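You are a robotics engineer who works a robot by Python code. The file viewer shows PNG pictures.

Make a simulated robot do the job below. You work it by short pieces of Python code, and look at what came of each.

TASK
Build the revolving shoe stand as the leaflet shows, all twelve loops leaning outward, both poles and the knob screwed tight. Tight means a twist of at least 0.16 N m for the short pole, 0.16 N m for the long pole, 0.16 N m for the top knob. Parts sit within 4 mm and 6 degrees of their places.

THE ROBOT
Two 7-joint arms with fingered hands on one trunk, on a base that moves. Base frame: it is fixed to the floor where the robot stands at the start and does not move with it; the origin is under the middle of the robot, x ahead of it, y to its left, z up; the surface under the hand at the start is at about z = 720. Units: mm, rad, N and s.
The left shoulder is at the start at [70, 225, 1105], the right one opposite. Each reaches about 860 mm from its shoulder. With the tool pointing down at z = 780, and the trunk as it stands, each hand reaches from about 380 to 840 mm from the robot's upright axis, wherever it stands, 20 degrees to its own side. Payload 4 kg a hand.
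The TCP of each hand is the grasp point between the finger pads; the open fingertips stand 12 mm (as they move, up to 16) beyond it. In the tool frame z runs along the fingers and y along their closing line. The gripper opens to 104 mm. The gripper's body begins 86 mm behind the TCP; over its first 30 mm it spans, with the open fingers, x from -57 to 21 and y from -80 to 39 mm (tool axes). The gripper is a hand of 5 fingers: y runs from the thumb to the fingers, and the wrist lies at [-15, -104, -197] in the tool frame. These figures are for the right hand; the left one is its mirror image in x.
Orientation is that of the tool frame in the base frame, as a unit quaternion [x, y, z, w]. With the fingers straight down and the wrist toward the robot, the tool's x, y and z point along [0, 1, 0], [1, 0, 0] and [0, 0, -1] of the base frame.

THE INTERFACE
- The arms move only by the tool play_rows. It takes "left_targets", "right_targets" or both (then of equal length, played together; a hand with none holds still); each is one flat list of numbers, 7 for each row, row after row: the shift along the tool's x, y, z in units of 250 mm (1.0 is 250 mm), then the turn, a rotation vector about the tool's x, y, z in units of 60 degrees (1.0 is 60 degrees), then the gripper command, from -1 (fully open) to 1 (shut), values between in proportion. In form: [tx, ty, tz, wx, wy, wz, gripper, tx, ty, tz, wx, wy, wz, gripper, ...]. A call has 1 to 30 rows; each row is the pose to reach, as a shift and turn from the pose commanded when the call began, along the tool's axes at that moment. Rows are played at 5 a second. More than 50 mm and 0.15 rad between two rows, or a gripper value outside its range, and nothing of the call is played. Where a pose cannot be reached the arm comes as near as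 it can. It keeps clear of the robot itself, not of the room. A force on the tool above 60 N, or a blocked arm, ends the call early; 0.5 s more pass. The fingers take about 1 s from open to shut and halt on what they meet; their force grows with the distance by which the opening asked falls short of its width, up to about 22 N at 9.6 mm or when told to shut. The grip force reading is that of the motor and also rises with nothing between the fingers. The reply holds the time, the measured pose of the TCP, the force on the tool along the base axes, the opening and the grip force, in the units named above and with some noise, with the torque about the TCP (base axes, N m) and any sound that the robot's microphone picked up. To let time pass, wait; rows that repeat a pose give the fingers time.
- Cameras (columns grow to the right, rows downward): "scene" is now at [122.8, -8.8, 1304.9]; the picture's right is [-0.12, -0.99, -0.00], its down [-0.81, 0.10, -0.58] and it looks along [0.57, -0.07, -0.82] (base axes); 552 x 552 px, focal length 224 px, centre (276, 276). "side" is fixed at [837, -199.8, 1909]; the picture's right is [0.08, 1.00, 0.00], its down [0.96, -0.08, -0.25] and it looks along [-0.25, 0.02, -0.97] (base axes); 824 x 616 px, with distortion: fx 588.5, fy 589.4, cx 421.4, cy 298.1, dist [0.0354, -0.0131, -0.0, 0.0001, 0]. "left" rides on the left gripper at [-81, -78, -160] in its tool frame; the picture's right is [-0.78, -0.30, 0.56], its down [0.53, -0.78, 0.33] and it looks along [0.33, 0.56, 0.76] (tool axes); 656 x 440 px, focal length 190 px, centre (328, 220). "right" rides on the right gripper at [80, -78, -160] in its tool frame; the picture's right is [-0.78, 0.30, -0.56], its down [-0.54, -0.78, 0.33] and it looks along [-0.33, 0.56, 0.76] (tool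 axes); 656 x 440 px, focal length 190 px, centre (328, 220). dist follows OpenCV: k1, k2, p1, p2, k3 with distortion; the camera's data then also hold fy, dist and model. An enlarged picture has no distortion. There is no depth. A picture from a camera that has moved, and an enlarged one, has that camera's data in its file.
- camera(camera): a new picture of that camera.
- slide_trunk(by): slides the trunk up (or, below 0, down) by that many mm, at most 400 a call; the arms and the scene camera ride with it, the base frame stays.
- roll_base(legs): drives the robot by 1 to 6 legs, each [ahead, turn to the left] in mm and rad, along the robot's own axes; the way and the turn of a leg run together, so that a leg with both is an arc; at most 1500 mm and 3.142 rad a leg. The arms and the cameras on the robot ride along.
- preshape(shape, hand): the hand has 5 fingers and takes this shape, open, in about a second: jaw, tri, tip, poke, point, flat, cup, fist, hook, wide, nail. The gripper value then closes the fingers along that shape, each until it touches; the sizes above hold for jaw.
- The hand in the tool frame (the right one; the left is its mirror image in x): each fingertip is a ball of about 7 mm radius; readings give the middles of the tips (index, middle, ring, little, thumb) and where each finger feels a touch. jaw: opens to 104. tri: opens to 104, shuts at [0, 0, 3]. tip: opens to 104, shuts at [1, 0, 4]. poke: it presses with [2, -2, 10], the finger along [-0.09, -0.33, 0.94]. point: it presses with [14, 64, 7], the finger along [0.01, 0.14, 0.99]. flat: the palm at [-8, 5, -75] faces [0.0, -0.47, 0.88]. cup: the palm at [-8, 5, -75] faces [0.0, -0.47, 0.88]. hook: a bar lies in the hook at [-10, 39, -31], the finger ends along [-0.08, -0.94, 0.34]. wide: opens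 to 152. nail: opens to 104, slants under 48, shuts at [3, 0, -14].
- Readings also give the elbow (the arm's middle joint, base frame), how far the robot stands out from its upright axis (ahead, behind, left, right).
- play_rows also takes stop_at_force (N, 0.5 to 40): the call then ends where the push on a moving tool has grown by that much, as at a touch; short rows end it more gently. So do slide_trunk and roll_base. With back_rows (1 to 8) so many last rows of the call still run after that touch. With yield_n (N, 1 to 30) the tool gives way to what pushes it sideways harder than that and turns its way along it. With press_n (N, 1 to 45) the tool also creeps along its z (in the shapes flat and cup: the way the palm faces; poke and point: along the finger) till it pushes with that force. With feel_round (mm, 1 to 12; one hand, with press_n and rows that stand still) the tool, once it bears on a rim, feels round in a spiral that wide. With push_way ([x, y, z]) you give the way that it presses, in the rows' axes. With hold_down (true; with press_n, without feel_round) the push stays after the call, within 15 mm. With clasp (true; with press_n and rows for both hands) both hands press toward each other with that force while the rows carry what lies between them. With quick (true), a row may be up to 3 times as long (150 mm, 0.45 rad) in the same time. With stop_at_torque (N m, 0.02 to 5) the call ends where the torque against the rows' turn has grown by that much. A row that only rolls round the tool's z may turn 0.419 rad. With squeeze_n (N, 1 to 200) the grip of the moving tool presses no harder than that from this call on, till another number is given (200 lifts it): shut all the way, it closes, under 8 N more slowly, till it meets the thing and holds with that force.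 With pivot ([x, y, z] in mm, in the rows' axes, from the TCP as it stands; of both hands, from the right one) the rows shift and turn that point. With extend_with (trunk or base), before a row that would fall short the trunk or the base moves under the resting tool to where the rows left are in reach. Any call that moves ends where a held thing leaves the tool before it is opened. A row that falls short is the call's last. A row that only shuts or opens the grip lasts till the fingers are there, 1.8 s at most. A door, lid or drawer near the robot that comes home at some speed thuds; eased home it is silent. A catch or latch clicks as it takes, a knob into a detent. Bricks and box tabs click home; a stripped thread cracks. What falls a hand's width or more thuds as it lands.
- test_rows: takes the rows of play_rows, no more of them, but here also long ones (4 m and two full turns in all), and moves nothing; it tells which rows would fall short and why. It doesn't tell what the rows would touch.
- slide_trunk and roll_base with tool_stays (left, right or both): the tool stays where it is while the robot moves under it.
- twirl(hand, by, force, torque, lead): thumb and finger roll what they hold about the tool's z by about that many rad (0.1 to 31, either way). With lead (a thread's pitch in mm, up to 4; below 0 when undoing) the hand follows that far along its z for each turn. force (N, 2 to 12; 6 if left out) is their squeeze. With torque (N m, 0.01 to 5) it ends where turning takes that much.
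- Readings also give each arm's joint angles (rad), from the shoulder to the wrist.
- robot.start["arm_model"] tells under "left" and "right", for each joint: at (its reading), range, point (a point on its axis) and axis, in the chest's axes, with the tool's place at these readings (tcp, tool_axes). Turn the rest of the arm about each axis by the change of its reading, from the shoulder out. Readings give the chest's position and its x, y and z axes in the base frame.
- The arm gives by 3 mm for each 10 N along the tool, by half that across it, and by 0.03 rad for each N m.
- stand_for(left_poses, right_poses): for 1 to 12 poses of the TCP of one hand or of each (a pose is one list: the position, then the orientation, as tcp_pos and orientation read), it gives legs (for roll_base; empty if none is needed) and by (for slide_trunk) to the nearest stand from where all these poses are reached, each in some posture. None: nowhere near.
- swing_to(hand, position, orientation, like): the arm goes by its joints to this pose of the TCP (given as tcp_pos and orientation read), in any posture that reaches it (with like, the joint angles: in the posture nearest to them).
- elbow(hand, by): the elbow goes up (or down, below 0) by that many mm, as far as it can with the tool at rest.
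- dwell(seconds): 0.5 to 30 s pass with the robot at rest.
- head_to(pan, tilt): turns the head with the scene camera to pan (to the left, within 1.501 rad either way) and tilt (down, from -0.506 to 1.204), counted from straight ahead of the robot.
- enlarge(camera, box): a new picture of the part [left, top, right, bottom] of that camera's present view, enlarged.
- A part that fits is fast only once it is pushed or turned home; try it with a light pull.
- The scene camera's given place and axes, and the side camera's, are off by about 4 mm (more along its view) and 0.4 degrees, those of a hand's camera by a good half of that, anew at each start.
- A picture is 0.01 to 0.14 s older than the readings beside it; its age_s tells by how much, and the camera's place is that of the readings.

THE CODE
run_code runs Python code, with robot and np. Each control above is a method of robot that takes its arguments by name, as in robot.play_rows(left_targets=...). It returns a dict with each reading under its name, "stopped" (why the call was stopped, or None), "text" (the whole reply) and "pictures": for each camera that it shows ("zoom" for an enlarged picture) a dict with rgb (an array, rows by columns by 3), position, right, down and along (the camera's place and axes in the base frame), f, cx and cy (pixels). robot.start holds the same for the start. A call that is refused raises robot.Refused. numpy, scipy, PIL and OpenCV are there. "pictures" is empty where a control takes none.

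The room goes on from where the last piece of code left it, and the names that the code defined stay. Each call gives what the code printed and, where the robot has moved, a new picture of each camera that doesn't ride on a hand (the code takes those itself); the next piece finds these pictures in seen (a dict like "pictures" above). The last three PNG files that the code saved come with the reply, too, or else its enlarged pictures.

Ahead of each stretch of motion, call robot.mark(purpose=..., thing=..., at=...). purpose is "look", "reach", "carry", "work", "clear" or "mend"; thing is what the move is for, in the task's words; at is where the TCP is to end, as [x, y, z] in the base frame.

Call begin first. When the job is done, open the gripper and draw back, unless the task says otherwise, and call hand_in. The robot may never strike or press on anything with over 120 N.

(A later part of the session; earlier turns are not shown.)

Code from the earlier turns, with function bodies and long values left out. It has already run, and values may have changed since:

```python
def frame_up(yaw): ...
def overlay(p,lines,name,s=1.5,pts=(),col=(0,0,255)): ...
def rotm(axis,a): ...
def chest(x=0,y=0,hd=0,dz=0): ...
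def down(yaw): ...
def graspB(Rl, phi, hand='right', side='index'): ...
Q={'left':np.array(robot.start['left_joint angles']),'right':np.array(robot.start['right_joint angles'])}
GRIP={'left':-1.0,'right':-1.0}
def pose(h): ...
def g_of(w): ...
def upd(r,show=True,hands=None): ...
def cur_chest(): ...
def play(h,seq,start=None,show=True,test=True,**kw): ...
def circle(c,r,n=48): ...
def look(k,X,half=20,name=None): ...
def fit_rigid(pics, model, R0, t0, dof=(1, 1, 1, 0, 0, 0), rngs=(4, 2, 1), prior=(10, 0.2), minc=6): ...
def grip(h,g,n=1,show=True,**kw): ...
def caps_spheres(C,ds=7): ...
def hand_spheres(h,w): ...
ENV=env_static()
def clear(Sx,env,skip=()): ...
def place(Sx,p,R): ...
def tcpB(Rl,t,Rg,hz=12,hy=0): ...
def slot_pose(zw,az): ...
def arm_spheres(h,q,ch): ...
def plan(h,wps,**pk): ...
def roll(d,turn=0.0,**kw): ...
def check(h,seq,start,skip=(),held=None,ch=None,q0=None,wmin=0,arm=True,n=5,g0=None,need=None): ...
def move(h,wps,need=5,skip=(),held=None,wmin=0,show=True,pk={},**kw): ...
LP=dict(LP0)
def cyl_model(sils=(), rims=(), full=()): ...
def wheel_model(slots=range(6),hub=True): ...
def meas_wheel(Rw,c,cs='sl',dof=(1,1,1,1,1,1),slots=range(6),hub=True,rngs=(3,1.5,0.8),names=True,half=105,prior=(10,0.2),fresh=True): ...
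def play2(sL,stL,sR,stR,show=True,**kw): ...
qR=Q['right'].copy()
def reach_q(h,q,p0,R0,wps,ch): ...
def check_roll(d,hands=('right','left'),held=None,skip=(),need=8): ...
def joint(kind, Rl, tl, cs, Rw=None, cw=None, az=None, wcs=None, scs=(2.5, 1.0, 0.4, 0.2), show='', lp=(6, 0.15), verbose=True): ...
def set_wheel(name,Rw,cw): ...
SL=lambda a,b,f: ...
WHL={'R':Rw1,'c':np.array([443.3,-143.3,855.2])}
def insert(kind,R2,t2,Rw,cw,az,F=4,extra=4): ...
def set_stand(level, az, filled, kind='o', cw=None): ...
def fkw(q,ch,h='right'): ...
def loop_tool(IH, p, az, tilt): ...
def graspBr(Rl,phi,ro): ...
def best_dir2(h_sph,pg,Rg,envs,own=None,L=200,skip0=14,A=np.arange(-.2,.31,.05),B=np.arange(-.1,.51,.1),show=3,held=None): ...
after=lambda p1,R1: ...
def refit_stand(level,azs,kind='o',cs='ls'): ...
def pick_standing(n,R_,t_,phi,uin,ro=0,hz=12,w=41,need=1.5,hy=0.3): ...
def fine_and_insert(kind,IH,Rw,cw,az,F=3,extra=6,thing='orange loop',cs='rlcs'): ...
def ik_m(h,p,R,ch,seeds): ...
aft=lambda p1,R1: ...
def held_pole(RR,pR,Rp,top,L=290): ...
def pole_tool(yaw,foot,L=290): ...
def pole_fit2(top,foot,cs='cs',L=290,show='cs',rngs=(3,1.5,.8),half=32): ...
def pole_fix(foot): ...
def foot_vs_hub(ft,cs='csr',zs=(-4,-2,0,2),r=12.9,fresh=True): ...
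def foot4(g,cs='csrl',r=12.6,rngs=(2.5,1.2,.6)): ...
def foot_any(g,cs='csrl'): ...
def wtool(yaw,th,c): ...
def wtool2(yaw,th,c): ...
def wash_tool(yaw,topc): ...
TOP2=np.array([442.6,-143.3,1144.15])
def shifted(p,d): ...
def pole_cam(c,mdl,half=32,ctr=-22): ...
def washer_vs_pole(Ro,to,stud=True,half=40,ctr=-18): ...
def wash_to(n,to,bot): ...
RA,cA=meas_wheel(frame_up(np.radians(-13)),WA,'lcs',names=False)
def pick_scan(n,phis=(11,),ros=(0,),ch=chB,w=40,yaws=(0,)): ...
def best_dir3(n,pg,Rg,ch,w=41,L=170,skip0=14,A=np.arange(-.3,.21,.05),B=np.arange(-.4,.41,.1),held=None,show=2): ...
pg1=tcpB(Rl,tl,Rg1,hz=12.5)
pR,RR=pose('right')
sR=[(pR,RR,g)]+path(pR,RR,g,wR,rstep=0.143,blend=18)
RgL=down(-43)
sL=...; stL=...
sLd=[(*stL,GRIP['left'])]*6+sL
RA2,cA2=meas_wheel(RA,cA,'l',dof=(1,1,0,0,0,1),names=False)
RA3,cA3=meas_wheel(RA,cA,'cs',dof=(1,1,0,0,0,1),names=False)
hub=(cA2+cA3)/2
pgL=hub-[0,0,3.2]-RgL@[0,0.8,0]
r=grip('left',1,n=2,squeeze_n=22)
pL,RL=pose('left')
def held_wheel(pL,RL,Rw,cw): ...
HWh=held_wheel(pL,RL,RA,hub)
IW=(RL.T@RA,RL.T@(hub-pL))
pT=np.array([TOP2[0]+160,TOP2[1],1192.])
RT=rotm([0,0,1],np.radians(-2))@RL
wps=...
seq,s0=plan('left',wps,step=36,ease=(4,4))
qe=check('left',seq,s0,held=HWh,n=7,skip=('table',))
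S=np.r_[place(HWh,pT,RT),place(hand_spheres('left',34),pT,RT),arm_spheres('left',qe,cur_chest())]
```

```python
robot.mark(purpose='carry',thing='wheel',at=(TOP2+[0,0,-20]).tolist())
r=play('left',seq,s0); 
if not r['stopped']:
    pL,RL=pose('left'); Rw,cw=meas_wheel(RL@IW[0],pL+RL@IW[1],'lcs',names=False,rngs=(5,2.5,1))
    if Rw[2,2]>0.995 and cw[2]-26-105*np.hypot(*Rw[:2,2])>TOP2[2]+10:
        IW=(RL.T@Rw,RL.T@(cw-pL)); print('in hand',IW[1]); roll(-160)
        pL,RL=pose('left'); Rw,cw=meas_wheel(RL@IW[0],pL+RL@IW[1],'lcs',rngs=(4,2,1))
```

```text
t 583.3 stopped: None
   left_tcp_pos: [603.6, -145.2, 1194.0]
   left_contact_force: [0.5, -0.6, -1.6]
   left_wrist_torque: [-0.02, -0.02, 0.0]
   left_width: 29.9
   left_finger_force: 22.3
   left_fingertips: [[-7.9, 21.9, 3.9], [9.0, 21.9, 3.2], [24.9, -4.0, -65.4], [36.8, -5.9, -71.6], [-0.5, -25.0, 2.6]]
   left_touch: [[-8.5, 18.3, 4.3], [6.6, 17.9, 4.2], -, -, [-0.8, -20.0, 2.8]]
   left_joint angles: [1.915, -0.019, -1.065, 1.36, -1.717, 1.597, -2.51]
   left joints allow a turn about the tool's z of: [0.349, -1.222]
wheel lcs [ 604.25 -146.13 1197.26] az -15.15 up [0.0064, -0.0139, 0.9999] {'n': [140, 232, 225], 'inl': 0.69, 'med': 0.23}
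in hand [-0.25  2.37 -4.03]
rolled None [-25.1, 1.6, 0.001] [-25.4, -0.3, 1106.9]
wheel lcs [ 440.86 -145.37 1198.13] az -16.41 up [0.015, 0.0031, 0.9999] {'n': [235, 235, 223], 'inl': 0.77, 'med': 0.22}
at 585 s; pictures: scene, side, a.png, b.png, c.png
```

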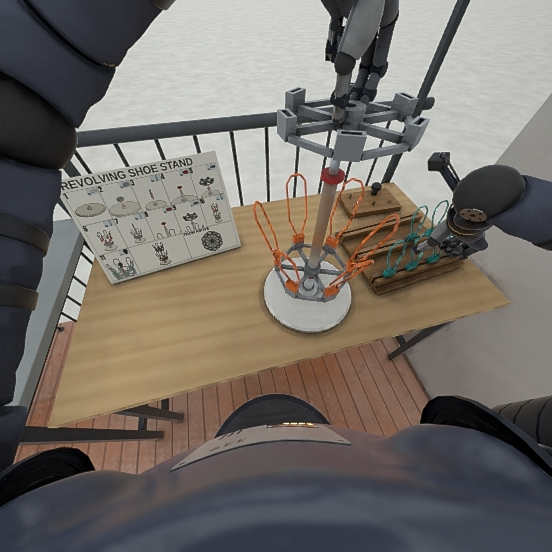

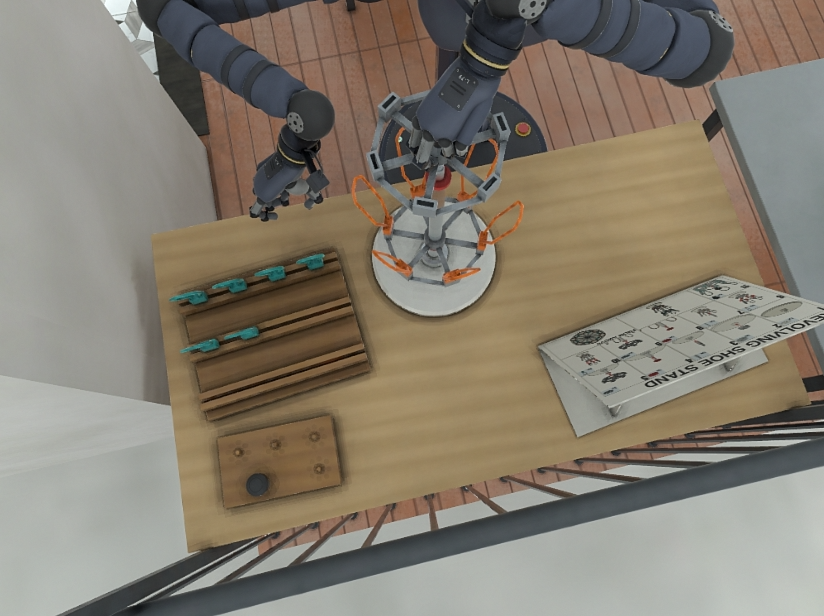

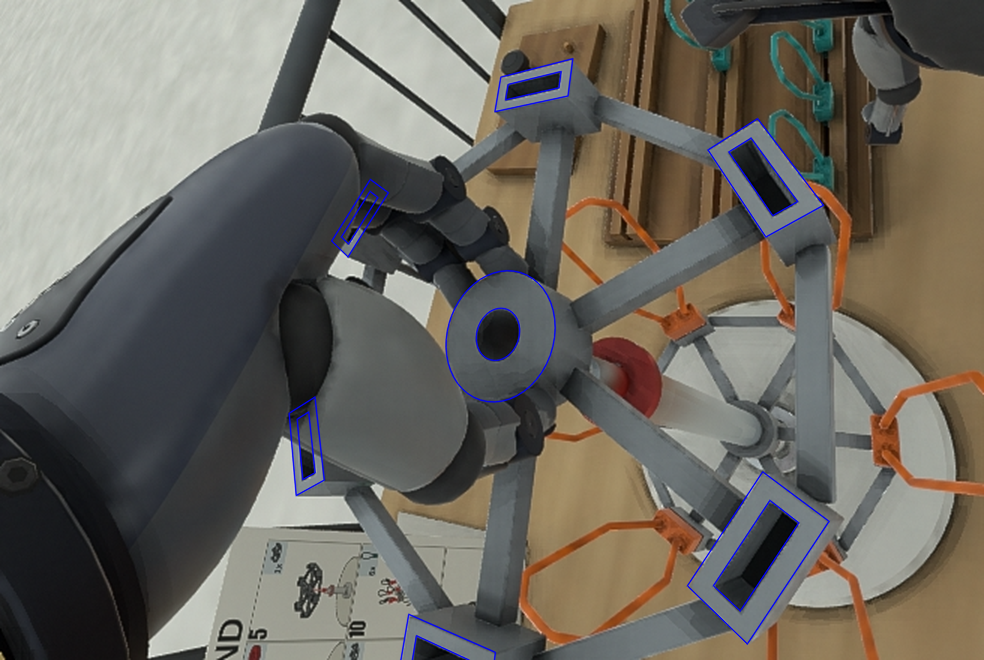

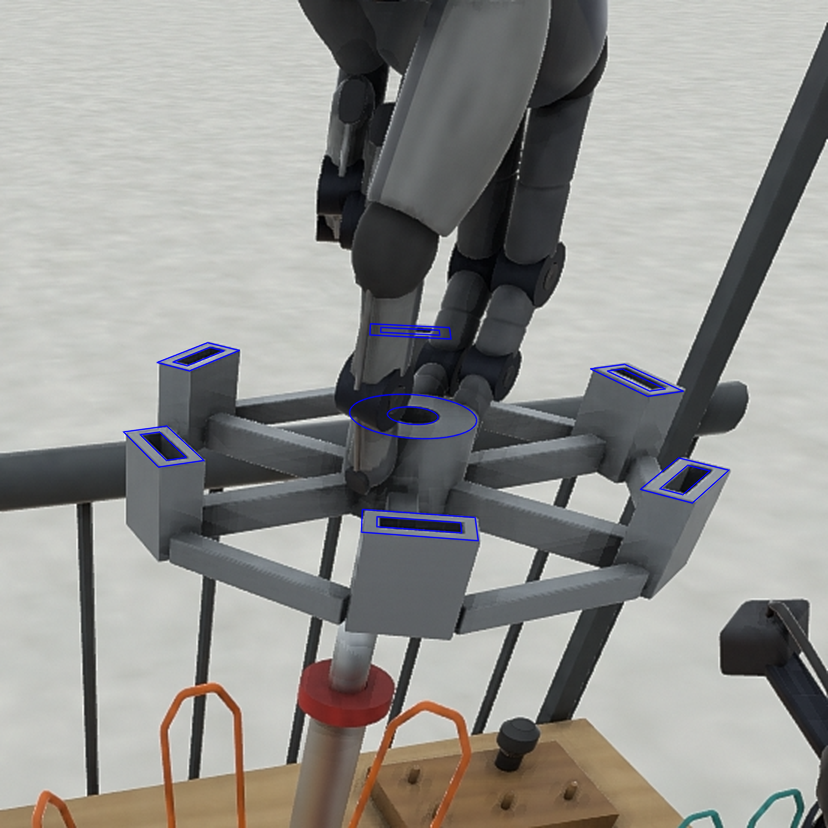

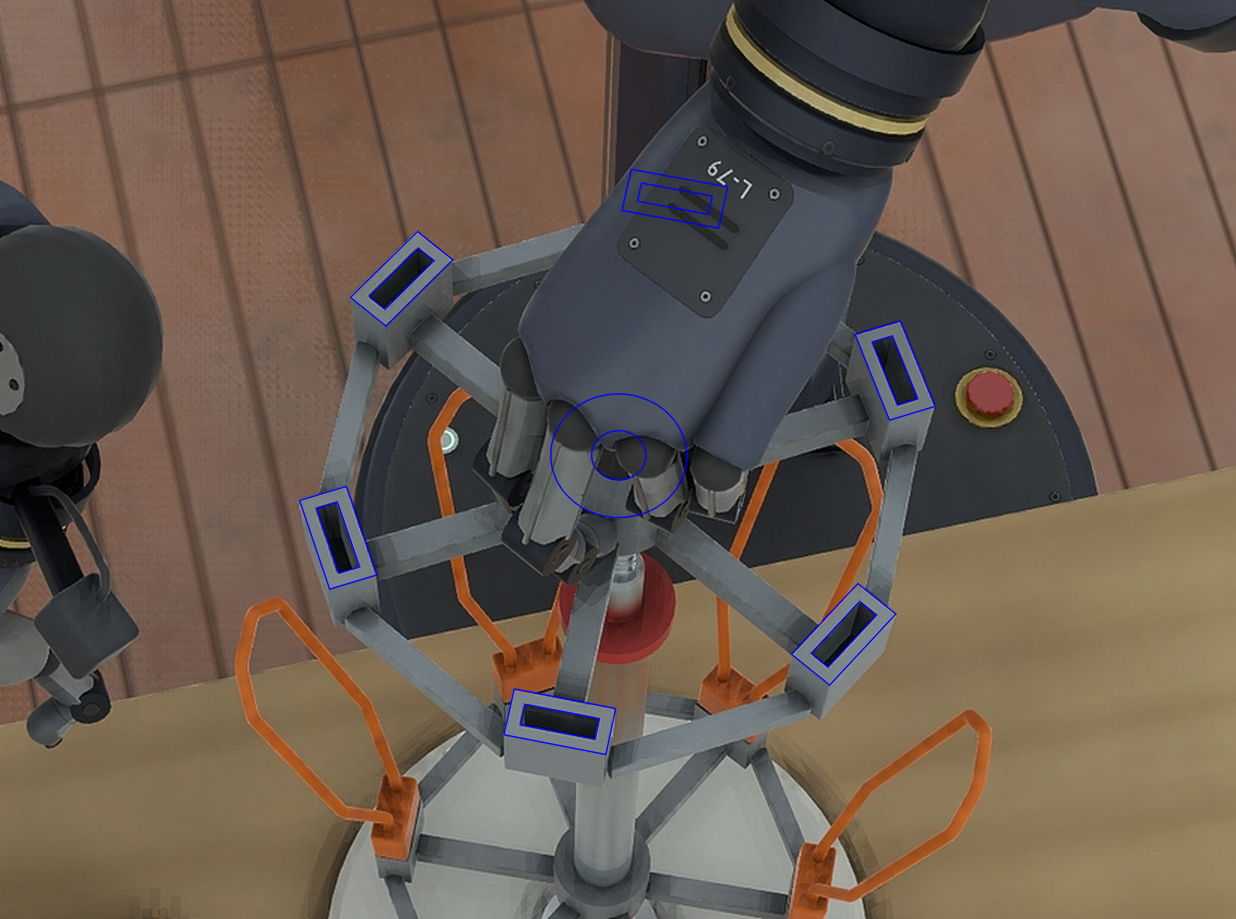

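```python
pmW=cyl_model(sils=[(12.6,-150,-75),(12.6,-270,-160)],rims=[(20,-51),(20,-42)])
def wheel_vs_pole(Rw,cw,cs='lcs',show=True):
    F=[]
    for c in cs:
        P=[look(c+'_p',[TOP2-[0,0,20],TOP2-[0,0,150]],25),look(c+'_q',[TOP2-[0,0,45]],30)]
        _,t_,info=fit_rigid(P,pmW,np.eye(3),TOP2,dof=(1,1,1,0,0,0),rngs=(2.5,1.2,.6),prior=(0.6,.1),minc=4); print(c,'pole seen at',t_-TOP2,info)
        F.append(shifted(look(c+'_w',[cw],105),t_-TOP2))
    R_,t_,info=fit_rigid(F,wheel_model(range(6),True),Rw,cw,dof=(1,)*6,rngs=(3,1.5,.8),minc=4)
    print('wheel top',t_-TOP2,'bottom',t_-R_[:,2]*27-TOP2,'up',R_[:,2].round(3).tolist(),'az',round(np.degrees(np.arctan2(R_[1,1],R_[0,1])),1),info); return R_,t_
Rw,cw=wheel_vs_pole(Rw,cw)
def wheel_to(Rw,cw,top,az=-15):
    pL,RL=pose('left'); Rc=frame_up(np.radians(az))@Rw.T; return np.array(top)+Rc@(pL-cw),Rc@RL
pL,RL=pose('left'); p1,R1=wheel_to(Rw,cw,TOP2+[0,0,27-11]); d=p1-pL
seq=[(pL+d*[a,a,b],SL(RL,R1,a),1) for a,b in ((.4,.1),(.9,.33),(1,.6),(1,.8),(1,.94),(1,1))]
r=play('left',seq,(pL,RL),show=False); print(r['stopped'],r['left_contact_force'])
Rw,cw=wheel_vs_pole(frame_up(np.radians(-15)),TOP2+[0,0,16])
```

```text
l pole seen at [ 1.29  1.05 -3.23] {'n': [106, 107], 'inl': 0.86, 'med': 0.07}
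c pole seen at [ 4.67 -2.25 -3.17] {'n': [113, 50], 'inl': 0.88, 'med': 0.06}
s pole seen at [-0.02 -0.13 -0.03] {'n': [84, 54], 'inl': 0.99, 'med': 0.11}
wheel top [-0.86 -2.21 55.43] bottom [-1.14 -2.43 28.43] up [0.01, 0.008, 1.0] az -16.4 {'n': [184, 211, 222], 'inl': 0.64, 'med': 0.25}
None [-0.1, -0.4, -1.1]
l pole seen at [ 0.59  0.49 -0.79] {'n': [101, 94], 'inl': 0.88, 'med': 0.14}
c pole seen at [ 4.29 -2.06 -2.81] {'n': [89, 29], 'inl': 0.97, 'med': 0.04}
s pole seen at [-0.24 -0.06 -0.33] {'n': [92, 68], 'inl': 0.91, 'med': 0.16}
wheel top [ 1.24  0.06 13.84] bottom [  1.12  -0.09 -13.16] up [0.004, 0.006, 1.0] az -14.4 {'n': [197, 198, 223], 'inl': 0.67, 'med': 0.26}
at 587 s; pictures: scene, side, 2664_zoom.png, 2666_zoom.png, 2668_zoom.png
```

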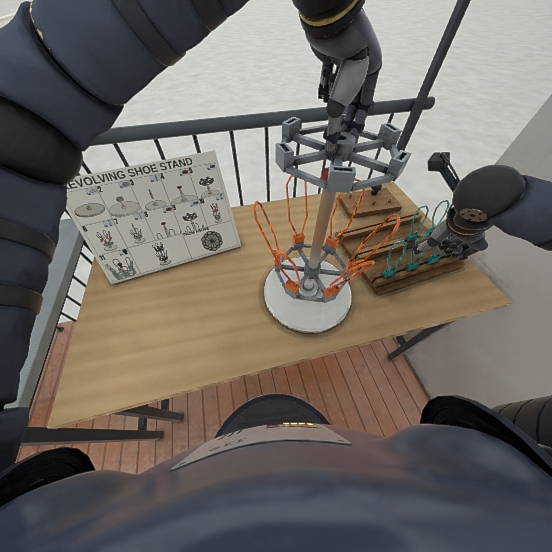

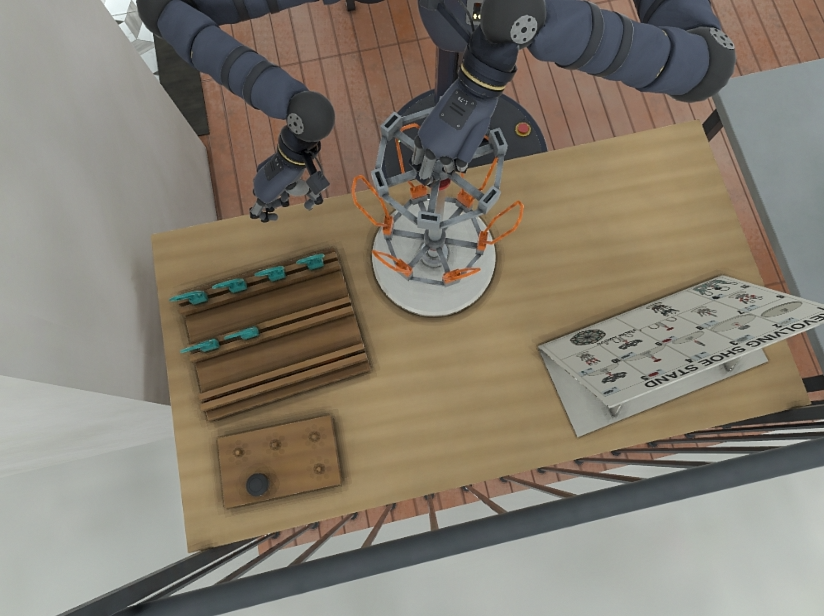

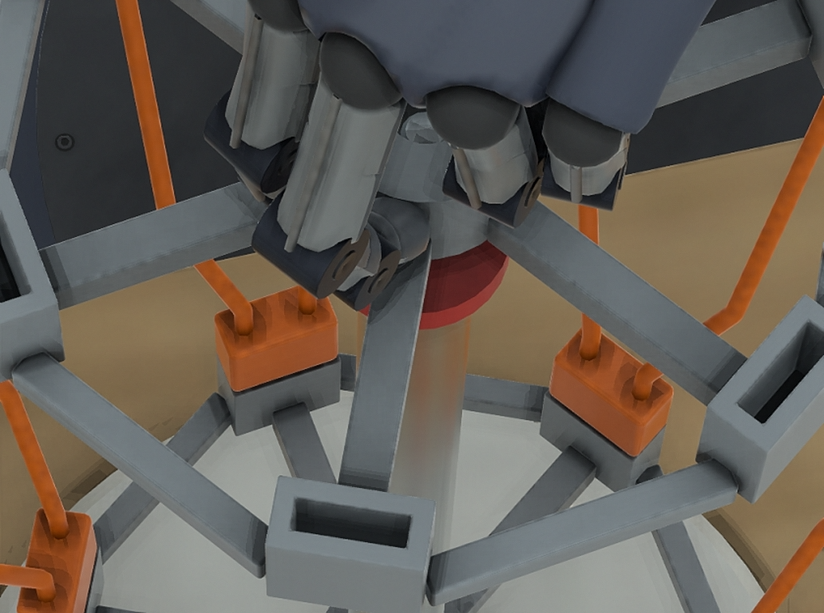

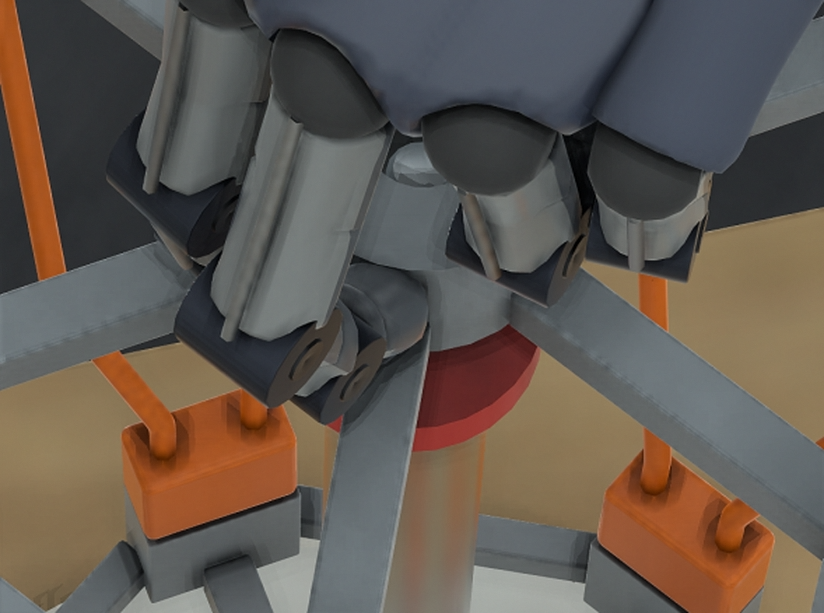

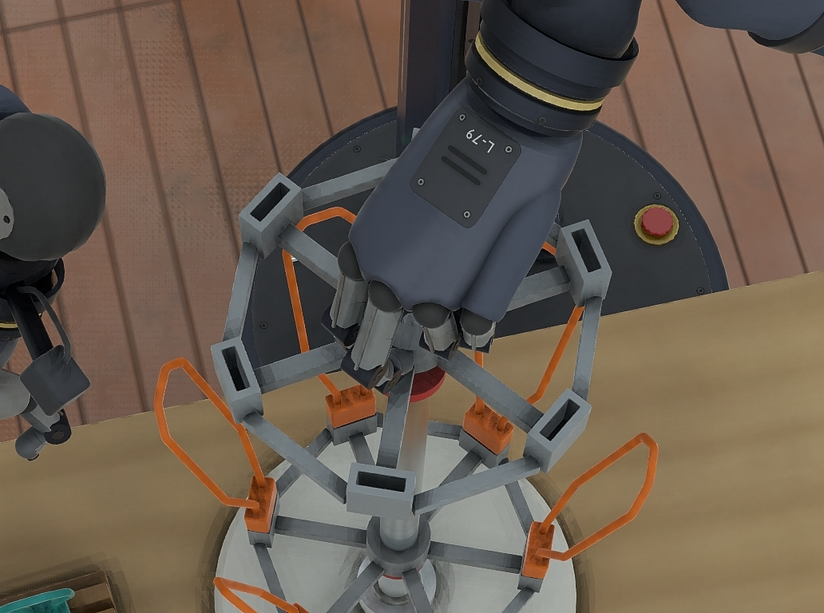

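```python
def wheel_vs_pole(Rw,cw,cs='lcs'):
    F=[]
    for c in cs:
        P=[look(c+'_p',[TOP2-[0,0,20],TOP2-[0,0,150]],25),look(c+'_q',[TOP2-[0,0,45]],30)]
        _,t_,info=fit_rigid(P,pmW,np.eye(3),TOP2,dof=(1,1,1,0,0,0),rngs=(2.5,1.2,.6),prior=(0.6,.1),minc=4)
        u=TOP2-[0,0,45]-P[0]['position']; u/=np.linalg.norm(u); d=t_-TOP2; d-=u*(d@u); print(c,'pole seen at',d,info)
        F.append(shifted(look(c+'_w',[cw],105),d))
    R_,t_,info=fit_rigid(F,wheel_model(range(6),True),Rw,cw,dof=(1,)*6,rngs=(3,1.5,.8),minc=4)
    print('wheel top',t_-TOP2,'bottom',t_-R_[:,2]*27-TOP2,'up',R_[:,2].round(3).tolist(),'az',round(np.degrees(np.arctan2(R_[1,1],R_[0,1])),1),info); return R_,t_
Rw,cw=wheel_vs_pole(Rw,cw)
p=look('l_h',[cw-[0,0,8]],18); overlay(p,circle(cw-[0,0,1],8.2)+circle(TOP2,3.9),'a.png',1.5)
p=look('c_h',[cw-[0,0,30]],35); overlay(p,circle(cw-[0,0,1],21)+circle(cw-[0,0,27],21)+circle(TOP2-[0,0,42],20),'b.png',1.5)
```

```text
l pole seen at [0.14 0.47 0.08] {'n': [101, 94], 'inl': 0.89, 'med': 0.14}
c pole seen at [-0.18 -0.32 -0.09] {'n': [89, 30], 'inl': 0.97, 'med': 0.04}
s pole seen at [-0.06 -0.08  0.02] {'n': [91, 69], 'inl': 0.92, 'med': 0.16}
wheel top [ 1.11 -0.17 13.57] bottom [  1.    -0.14 -13.43] up [0.004, -0.001, 1.0] az -14.5 {'n': [235, 250, 220], 'inl': 0.76, 'med': 0.16}
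at 587 s; pictures: a.png, b.png
```

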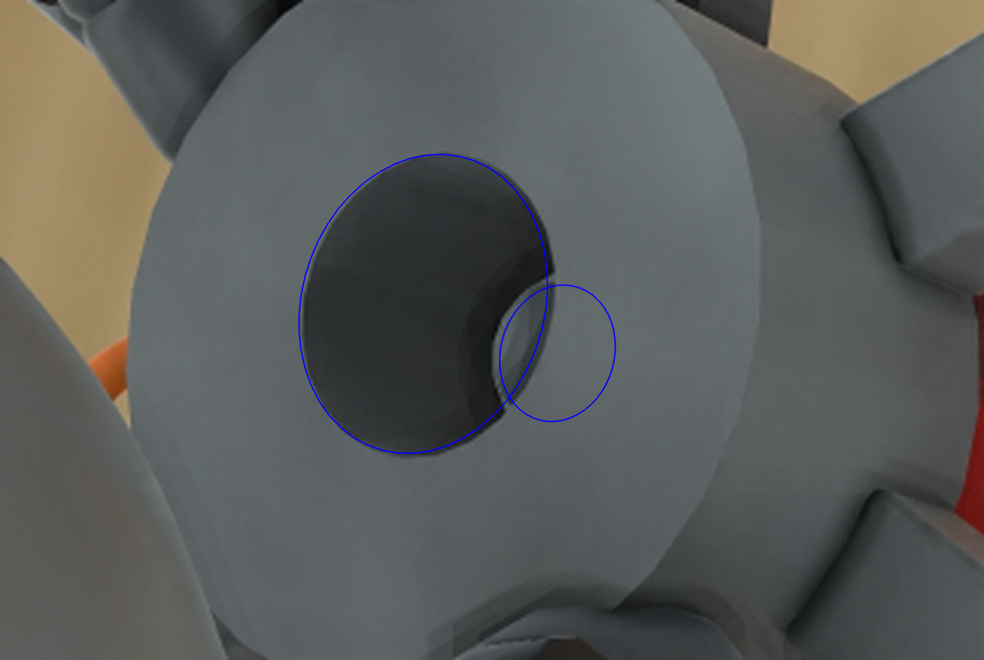

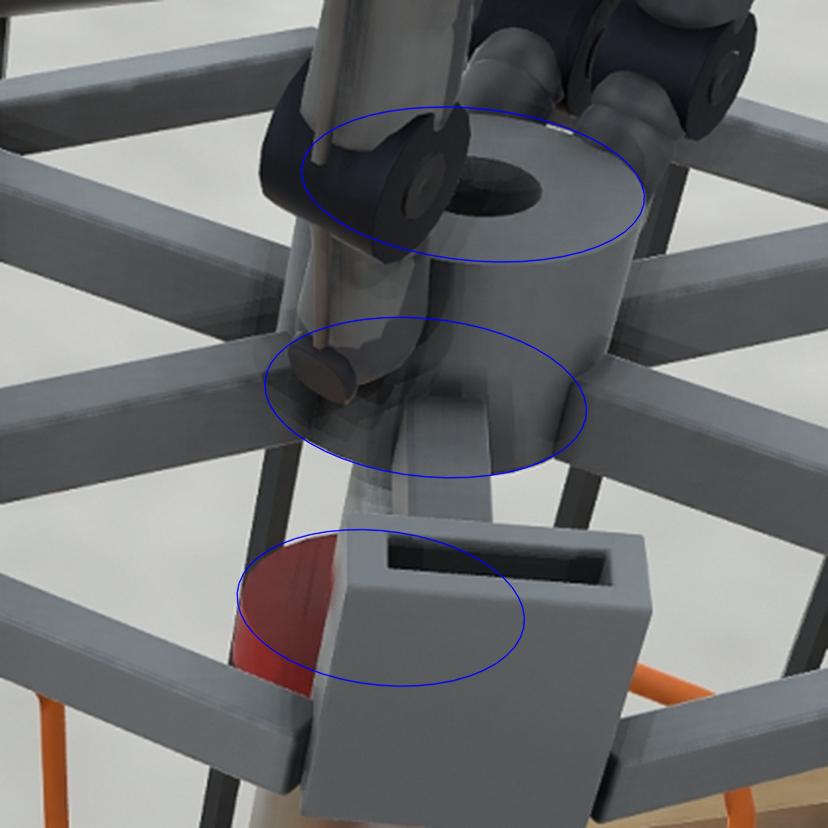

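```python
pL,RL=pose('left'); robot.mark(purpose='work',thing='wheel',at=(pL-[0,0,29]).tolist())
r=play('left',[(pL+[-0.7,0.1,-h],RL,1) for h in (1,3,6,10,15,20,24.5,27.5,29.5,31.5)],(pL,RL),stop_at_force=3); print(pose('left')[0]-pL)
Rw,cw=wheel_vs_pole(Rw,cw+pose('left')[0]-pL)
```

```text
t 589.6 stopped: stopped in row 10 (left hand): the force on the tool changed by as much as was asked; the commanded pose now lies on the row's line, as far along as the tool got
   left_tcp_pos: [443.0, -142.9, 1125.5]
   left_contact_force: [0.1, 0.0, -1.5]
   left_wrist_torque: [0.01, 0.03, -0.03]
   left_width: 31.0
   left_finger_force: 21.6
   left_fingertips: [[-9.6, 22.2, 3.7], [9.0, 21.9, 3.2], [24.9, -4.0, -65.4], [36.8, -5.9, -71.6], [-0.1, -25.0, 2.7]]
   left_touch: [[-8.7, 17.5, 4.4], [7.3, 18.2, 4.6], -, -, [0.4, -20.9, 3.4]]
   left_joint angles: [1.803, 0.038, -1.155, 1.545, -1.803, 1.531, -2.396]
   left joints allow a turn about the tool's z of: [0.524, -1.396]
   stopped in row 10 (left hand): the force on the tool changed by as much as was asked; the commanded pose now lies on the row's line, as far along as the tool got
[ -0.9    1.22 -28.26]
l pole seen at [0.42 1.51 0.29] {'n': [94, 62], 'inl': 0.93, 'med': 0.05}
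c pole seen at [ 0.12 -0.48  0.5 ] {'n': [84, 28], 'inl': 0.96, 'med': 0.06}
s pole seen at [-0.27  0.03  0.14] {'n': [84, 63], 'inl': 0.82, 'med': 0.11}
wheel top [  0.17  -0.4  -15.88] bottom [  0.08  -0.38 -42.88] up [0.003, -0.001, 1.0] az -14.5 {'n': [225, 244, 216], 'inl': 0.79, 'med': 0.18}
at 590 s; pictures: scene, side, 2710_zoom.png, 2712_zoom.png, 2714_zoom.png
```

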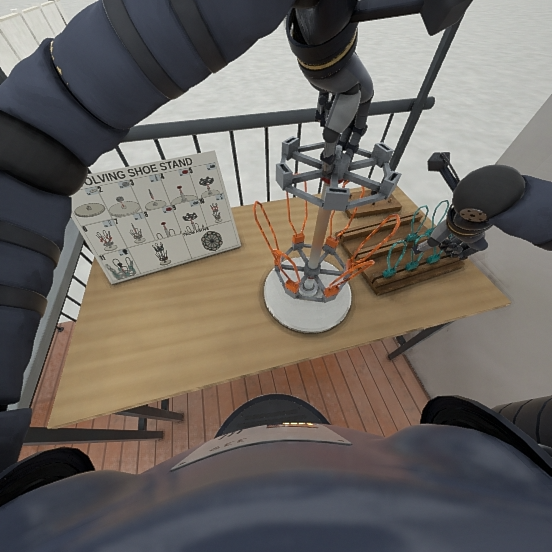

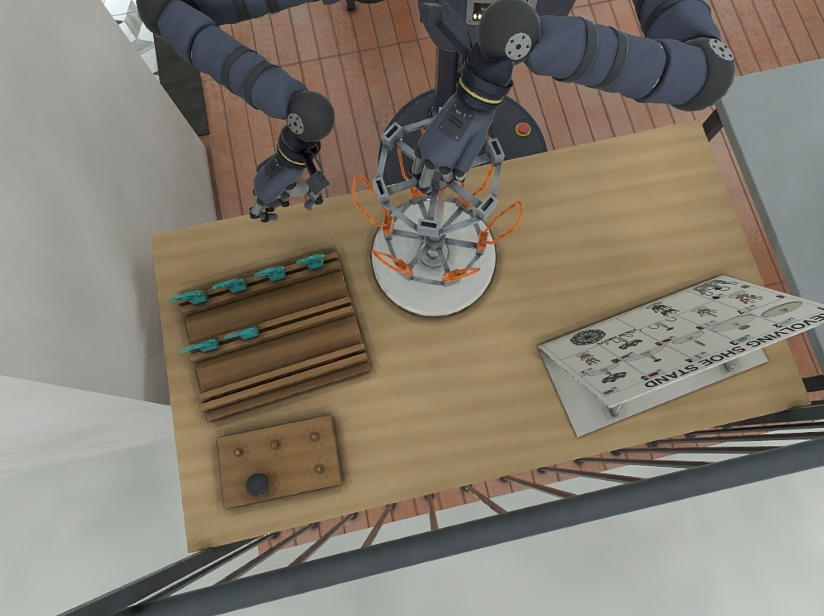

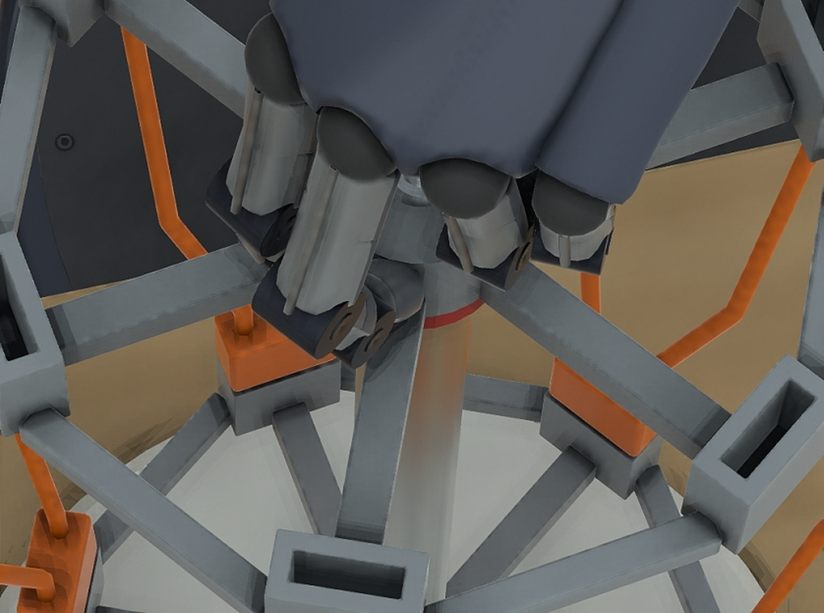

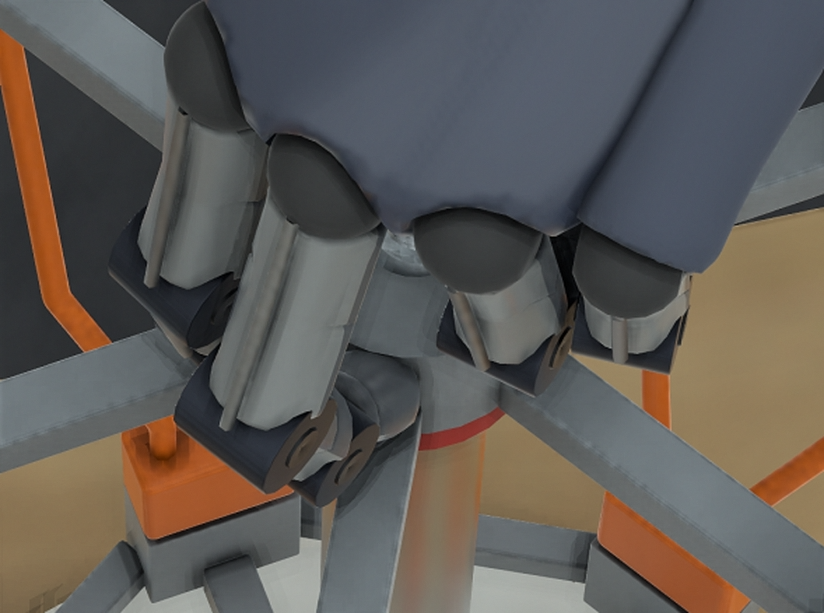

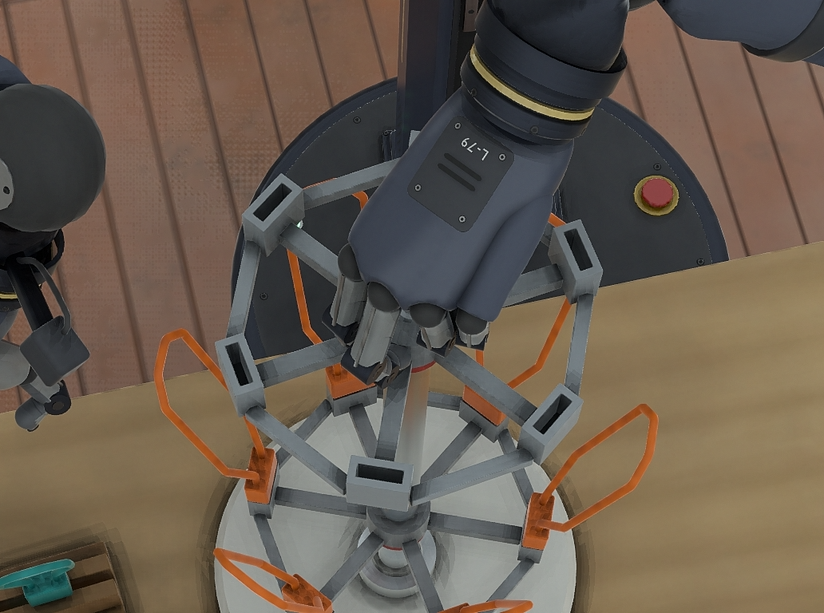

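```python
ZW2=1128.3; WHL['R'],WHL['c']=Rw,cw; C0U=np.array([TOP2[0],TOP2[1],0])
for dz in (0,70,120,170):
  ch=chest(-25,0,0,dz); print('dz',dz)
  for az in (45,105,165,225):
    for ro in (0,7):
        set_stand(2,az,(-60,-120,-180,-240,-300),'t'); Rs,ts=slot_pose(ZW2,az); Rg=graspBr(Rs,13,ro); pg=tcpB(Rs,ts,Rg)
        k,Rl,tl=LP['T3']; Rp_=graspB(Rl,13); pp=tcpB(Rl,tl,Rp_); q0=reach_q('right',qR,*fkw(qR,ch),[(pp,Rp_,0)],ch)[0]
        qh,e,m,j,me=reach_q('right',q0,pp,Rp_,[(pp+[0,0,250],Rp_,0),(np.array([450,-330,1230]),SL(Rp_,Rg,.5),0),(pg+[0,0,140],Rg,0)],ch)
        q,e2,m2,j2,me2=reach_q('right',qh,pg+[0,0,140],Rg,[(pg,Rg,0)],ch)
        print('  ',az,ro,f'high e{e:.0f} m{m:.2f}j{j} end{me:.2f} | low e{e2:.0f} m{me2:.2f}',clear(place(hand_spheres('right',40),pg,Rg),ENV,('wheel2',))[:1],clear(arm_spheres('right',q,ch),ENV)[:2],q)
```

```text
dz 0
   45 0 high e0 m0.02j6 end0.03 | low e0 m0.03 [(17.6, 'U4')] [(-16.5, 'U2'), (25.0, 'U3')] [ 2.03  0.41 -1.41  1.72  1.34 -1.97  2.02]
   45 7 high e0 m0.02j6 end0.03 | low e0 m0.03 [(23.2, 'U0')] [(-18.9, 'U2'), (39.2, 'U3')] [ 1.98  0.43 -1.35  1.66  1.4  -1.97  2.  ]
   105 0 high e0 m0.15j6 end0.39 | low e0 m0.50 [(17.6, 'U4')] [(23.8, 'U3'), (51.7, 'U4')] [ 2.07  0.73 -1.37  2.01  1.65 -1.4   1.19]
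   105 7 high e0 m0.11j6 end0.30 | low e0 m0.53 [(23.2, 'U0')] [(20.0, 'U3'), (55.6, 'U4')] [ 2.05  0.68 -1.36  1.91  1.74 -1.48  1.15]
   165 0 high e0 m0.31j6 end0.31 | low e0 m0.57 [(17.6, 'U4')] [(31.0, 'U4'), (71.3, 'U3')] [ 1.91  0.9  -1.25  1.88  2.29 -1.43 -0.07]
   165 7 high e0 m0.20j6 end0.20 | low e0 m0.47 [(23.2, 'U0')] [(28.2, 'U4'), (69.2, 'U3')] [ 1.93  0.83 -1.26  1.83  2.26 -1.54 -0.01]
   225 0 high e491 m0.02j3 end0.02 | low e481 m0.02 [(17.6, 'U4')] [(88.0, 'U0'), (89.5, 'U1')] [ 2.66 -0.   -2.55  1.3   2.84 -1.99  2.98]
   225 7 high e476 m0.02j3 end0.02 | low e469 m0.02 [(23.2, 'U0')] [(82.1, 'U1'), (88.7, 'U0')] [ 2.73 -0.06 -2.55  1.37  2.84 -1.99  2.98]
dz 70
   45 0 high e0 m0.05j6 end0.05 | low e0 m0.06 [(17.6, 'U4')] [(-2.6, 'U2'), (35.8, 'U3')] [ 1.87  0.44 -1.43  1.85  1.24 -1.95  2.12]
   45 7 high e0 m0.02j6 end0.03 | low e0 m0.03 [(23.2, 'U0')] [(-11.7, 'U2'), (45.1, 'U1')] [ 1.79  0.46 -1.3   1.8   1.26 -1.97  2.07]
   105 0 high e0 m0.26j6 end0.52 | low e0 m0.36 [(17.6, 'U4')] [(34.9, 'U3'), (52.5, 'U4')] [ 1.99  0.78 -1.48  2.15  1.51 -1.28  1.28]
   105 7 high e0 m0.23j6 end0.44 | low e0 m0.46 [(23.2, 'U0')] [(35.8, 'U3'), (64.3, 'U4')] [ 1.98  0.73 -1.47  2.05  1.63 -1.35  1.21]
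   165 0 high e0 m0.44j6 end0.47 | low e0 m0.50 [(17.6, 'U4')] [(41.2, 'U4'), (79.6, 'U3')] [ 1.85  0.99 -1.39  2.01  2.23 -1.27 -0.14]
   165 7 high e0 m0.37j6 end0.37 | low e0 m0.54 [(23.2, 'U0')] [(38.7, 'U4'), (77.5, 'U3')] [ 1.87  0.91 -1.39  1.97  2.19 -1.38 -0.07]
   225 0 high e441 m0.02j3 end0.02 | low e435 m0.02 [(17.6, 'U4')] [(93.6, 'U2'), (105.4, 'U1')] [ 2.58  0.03 -2.55  1.43  2.84 -1.95  2.98]
   225 7 high e441 m0.02j3 end0.02 | low e437 m0.02 [(23.2, 'U0')] [(93.2, 'U1'), (108.1, 'U2')] [ 2.67 -0.04 -2.55  1.51  2.84 -1.86  2.98]
dz 120
   45 0 high e0 m0.03j6 end0.04 | low e0 m0.04 [(17.6, 'U4')] [(-0.1, 'U2'), (39.3, 'U3')] [ 1.72  0.45 -1.4   1.91  1.11 -1.96  2.16]
   45 7 high e0 m0.05j6 end0.05 | low e0 m0.06 [(23.2, 'U0')] [(-2.4, 'U2'), (48.0, 'U1')] [ 1.67  0.48 -1.31  1.87  1.17 -1.95  2.11]
   105 0 high e0 m0.35j6 end0.55 | low e0 m0.29 [(17.6, 'U4')] [(42.3, 'U3'), (52.5, 'U4')] [ 1.92  0.79 -1.56  2.22  1.37 -1.21  1.34]
   105 7 high e0 m0.32j6 end0.53 | low e0 m0.39 [(23.2, 'U0')] [(44.5, 'U3'), (66.4, 'U4')] [ 1.91  0.75 -1.55  2.13  1.51 -1.26  1.27]
   165 0 high e0 m0.49j4 end0.50 | low e0 m0.43 [(17.6, 'U4')] [(48.1, 'U4'), (79.6, 'U3')] [ 1.81  1.02 -1.49  2.08  2.16 -1.16 -0.19]
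   165 7 high e0 m0.48j6 end0.48 | low e0 m0.47 [(23.2, 'U0')] [(45.9, 'U4'), (83.1, 'U3')] [ 1.82  0.94 -1.48  2.04  2.12 -1.27 -0.1 ]
   225 0 high e419 m0.02j3 end0.02 | low e415 m0.02 [(17.6, 'U4')] [(100.9, 'U2'), (112.8, 'U1')] [ 2.53  0.07 -2.55  1.52  2.84 -1.79  2.98]
   225 7 high e427 m0.02j3 end0.02 | low e442 m0.02 [(23.2, 'U0')] [(99.6, 'U1'), (114.1, 'U2')] [ 2.62 -0.02 -2.55  1.6   2.84 -1.69  2.98]
dz 170
   45 0 high e0 m0.09j6 end0.14 | low e0 m0.27 [(17.6, 'U4')] [(51.8, 'U2'), (52.5, 'U4')] [ 1.85  0.46 -1.69  1.95  1.17 -1.74  2.3 ]
   45 7 high e0 m0.11j6 end0.18 | low e0 m0.34 [(23.2, 'U0')] [(56.6, 'U2'), (66.5, 'U4')] [ 1.84  0.51 -1.67  1.91  1.26 -1.67  2.25]
   105 0 high e0 m0.32j4 end0.44 | low e0 m0.24 [(17.6, 'U4')] [(47.7, 'U3'), (52.5, 'U4')] [ 1.83  0.8  -1.64  2.27  1.21 -1.15  1.41]
   105 7 high e0 m0.39j4 end0.54 | low e0 m0.34 [(23.2, 'U0')] [(52.2, 'U3'), (66.4, 'U4')] [ 1.83  0.76 -1.62  2.18  1.37 -1.19  1.32]
   165 0 high e0 m0.44j4 end0.55 | low e0 m0.39 [(17.6, 'U4')] [(52.1, 'U4'), (79.6, 'U3')] [ 1.75  1.05 -1.59  2.12  2.08 -1.06 -0.23]
   165 7 high e0 m0.46j4 end0.58 | low e0 m0.42 [(23.2, 'U0')] [(52.9, 'U4'), (88.3, 'U3')] [ 1.77  0.97 -1.57  2.09  2.04 -1.17 -0.14]
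   225 0 high e405 m0.02j3 end0.02 | low e428 m0.02 [(17.6, 'U4')] [(110.1, 'U2'), (120.7, 'U1')] [ 2.48  0.09 -2.55  1.6   2.84 -1.63  2.98]
   225 7 high e420 m0.02j3 end0.02 | low e458 m0.02 [(23.2, 'U0')] [(107.5, 'U1'), (122.8, 'U2')] [ 2.56  0.   -2.55  1.69  2.84 -1.53  2.98]
at 590 s; pictures: none, as the robot has not moved
```

```python
for n in [n for n in ENV if n[0]=='U' and n[1:].isdigit()]: ENV.pop(n)
set_wheel('wheel2',Rw,cw); DZ=110; chU=chest(-25,0,0,DZ)
pL,RL=pose('left'); pts=[]
for az in (105,165):
    Rs,ts=slot_pose(ZW2,az); pts+=[ts-[0,0,25],ts+Rs@[0,22,145]]
pts=np.array(pts); res=[]
Cr,Cd,Ca=np.array([-0.78,-0.30,0.56]),np.array([0.53,-0.78,0.33]),np.array([0.33,0.56,0.76])
for x in (380,440,500):
  for y in (130,180):
    for z in (1130,1200):
      for yw in (-50,-65,-80):
        for tx in (0,15):
          R=down(yw)@rotm([1,0,0],np.radians(-tx)); p=np.array([x,y,z*1.]); c=p+R@[-81,-78,-160]; D=(pts-c)@R; u=190*(D@Cr)/(D@Ca); v=190*(D@Cd)/(D@Ca)
          if np.abs(v).max()>205 or np.abs(u).max()>300: continue
          q,e,m,j,me=reach_q('left',Q['left'],pL+[0,0,DZ],RL,[(p,R,0)],chU)
          if e<1: res.append((round(me,2),round(m,2),x,y,z,yw,tx,c.round(),int(np.abs(v).max()),int(np.abs(u).max())))
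res.sort(key=lambda x:-x[0]); [print(r_) for r_ in res[:12]]
for n in ('T1','T5','T6'): pick_scan(n,(13,),(0,6) if n=='T1' else (0,),ch=chU)
```

```text
(np.float64(0.19), np.float64(0.19), 380, 130, 1200, -50, 15, array([ 243.,  167., 1334.]), 198, 105)
T1 13 0 0 [(3.8, 'S4'), (5.8, 'T1'), (10.2, 'T2')] [(6.4, 'S4'), (69.9, 'S5')] e0 m0.35j7
T1 13 6 0 [(3.7, 'T1'), (7.9, 'T2'), (18.7, 'S4')] [(21.3, 'S4'), (90.7, 'S5')] e0 m0.40j4
T5 13 0 0 [(1.8, 'T3'), (5.8, 'T5'), (10.5, 'T6')] [(57.1, 'T2'), (66.2, 'T1')] e0 m0.47j4
T6 13 0 0 [(1.8, 'T4'), (5.8, 'T6'), (11.3, 'T3')] [(56.7, 'T3'), (66.0, 'T2')] e0 m0.47j4
at 590 s; pictures: none, as the robot has not moved
```

```python
pts=[]
for az in (105,165):
    Rs,ts=slot_pose(ZW2,az); pts+=[ts-[0,0,25],ts+Rs@[0,10,85]]
pts=np.array(pts); res=[]
for x in (380,420,460):
  for y in (100,140):
    for z in (1160,1200,1240):
      for yw in (-40,-50,-60):
        for tx in (0,10):
          R=down(yw)@rotm([1,0,0],np.radians(-tx)); p=np.array([x,y,z*1.]); c=p+R@[-81,-78,-160]; D=(pts-c)@R; u=190*(D@Cr)/(D@Ca); v=190*(D@Cd)/(D@Ca)
          if np.abs(v).max()>205 or np.abs(u).max()>300: continue
          q,e,m,j,me=reach_q('left',Q['left'],pL+[0,0,DZ],RL,[(p,R,0)],chU)
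          if e<1: res.append((round(float(me),2),int(j),x,y,z,yw,tx,c.round(),int(np.abs(v).max()),int(np.abs(u).max())))
res.sort(key=lambda x:-x[0]); _=[print(r_) for r_ in res[:14]]
```

```text
(0.43, 6, 420, 100, 1200, -40, 0, array([ 308.,   88., 1360.]), 178, 165)
(0.41, 7, 460, 100, 1200, -40, 10, array([ 328.,  105., 1344.]), 184, 232)
(0.4, 7, 460, 100, 1240, -40, 10, array([ 328.,  105., 1384.]), 134, 223)
(0.38, 4, 420, 100, 1240, -40, 10, array([ 288.,  105., 1384.]), 122, 164)
(0.38, 4, 420, 140, 1240, -40, 10, array([ 288.,  145., 1384.]), 149, 176)
(0.38, 7, 460, 100, 1200, -40, 0, array([ 348.,   88., 1360.]), 198, 239)
(0.37, 7, 460, 100, 1240, -40, 0, array([ 348.,   88., 1400.]), 145, 220)
(0.36, 6, 380, 100, 1240, -50, 0, array([ 268.,  108., 1400.]), 125, 91)
(0.35, 4, 380, 100, 1200, -50, 0, array([ 268.,  108., 1360.]), 155, 86)
(0.35, 6, 420, 100, 1240, -40, 0, array([ 308.,   88., 1400.]), 136, 161)
(0.35, 6, 420, 140, 1240, -40, 0, array([ 308.,  128., 1400.]), 169, 173)
(0.32, 6, 380, 100, 1240, -40, 0, array([ 268.,   88., 1400.]), 129, 116)
(0.32, 4, 380, 100, 1240, -50, 10, array([ 251.,  128., 1384.]), 107, 102)
(0.32, 6, 380, 140, 1240, -40, 0, array([ 268.,  128., 1400.]), 158, 127)
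at 590 s; pictures: none, as the robot has not moved
```

```python
pP=np.array([430,140,1232.]); RP=down(-42)@rotm([1,0,0],np.radians(-5))
robot.mark(purpose='clear',thing='wheel',at=pP.tolist())
r=grip('left',g_of(58),show=False); print(r['left_width'],r.get('left_touch'))
r=upd(robot.slide_trunk(by=DZ,tool_stays='right'),False); print(r['stopped'],r['chest position'],r['left_tcp_pos'],r['right_tcp_pos'])
r=move('left',[(pP,RP,None)],need=10,show=False)
robot.mark(purpose='reach',thing='teal loop',at=pg1.tolist())
r=upd(robot.preshape(shape='tip',hand='right'),False); GRIP['right']=-1; print(r['clock'],r['right_joint angles'])
WHL['R'],WHL['c']=meas_wheel(Rw,cw,'lcs',names=False)
k,Rl,tl=LP['T1']; R_,t_=joint('t',Rl,tl,'rcs',scs=(2.5,1,.4,.2),lp=(4,.04),show='rcs')
```

```text
57.3 None
None [-23.8, -0.8, 1216.9] [442.2, -144.2, 1234.0] [406.0, -397.7, 919.0]
10 rows; ik err 0.0 margin 0.32 j 7 | ['hand-pole2:80.8@1', 'hand-wheel2:93.4@2', 'hand-washer2:120.8@1', 'hand-S1:198.2@4', 'hand-S0:204.6@2'] q [ 1.59  0.87 -0.87  2.05 -1.55  1.54 -2.68]
596.6 [1.346, 1.379, -1.669, 2.213, 0.819, -1.567, 2.351]
wheel lcs [ 442.33 -143.56 1128.17] az -14.12 up [0.0024, -0.0027, 1.0] {'n': [273, 260, 273], 'inl': 0.75, 'med': 0.18}
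loop [ 452.91 -387.55  763.93] moved [1.4  0.45 3.56] turned [ 0.24  0.08 -0.09] {'r': (397, 0.89), 'c': (444, 0.75), 's': (278, 0.91), 'w': {}}
at 607 s; pictures: scene, side, a.png, b.png, c.png
```

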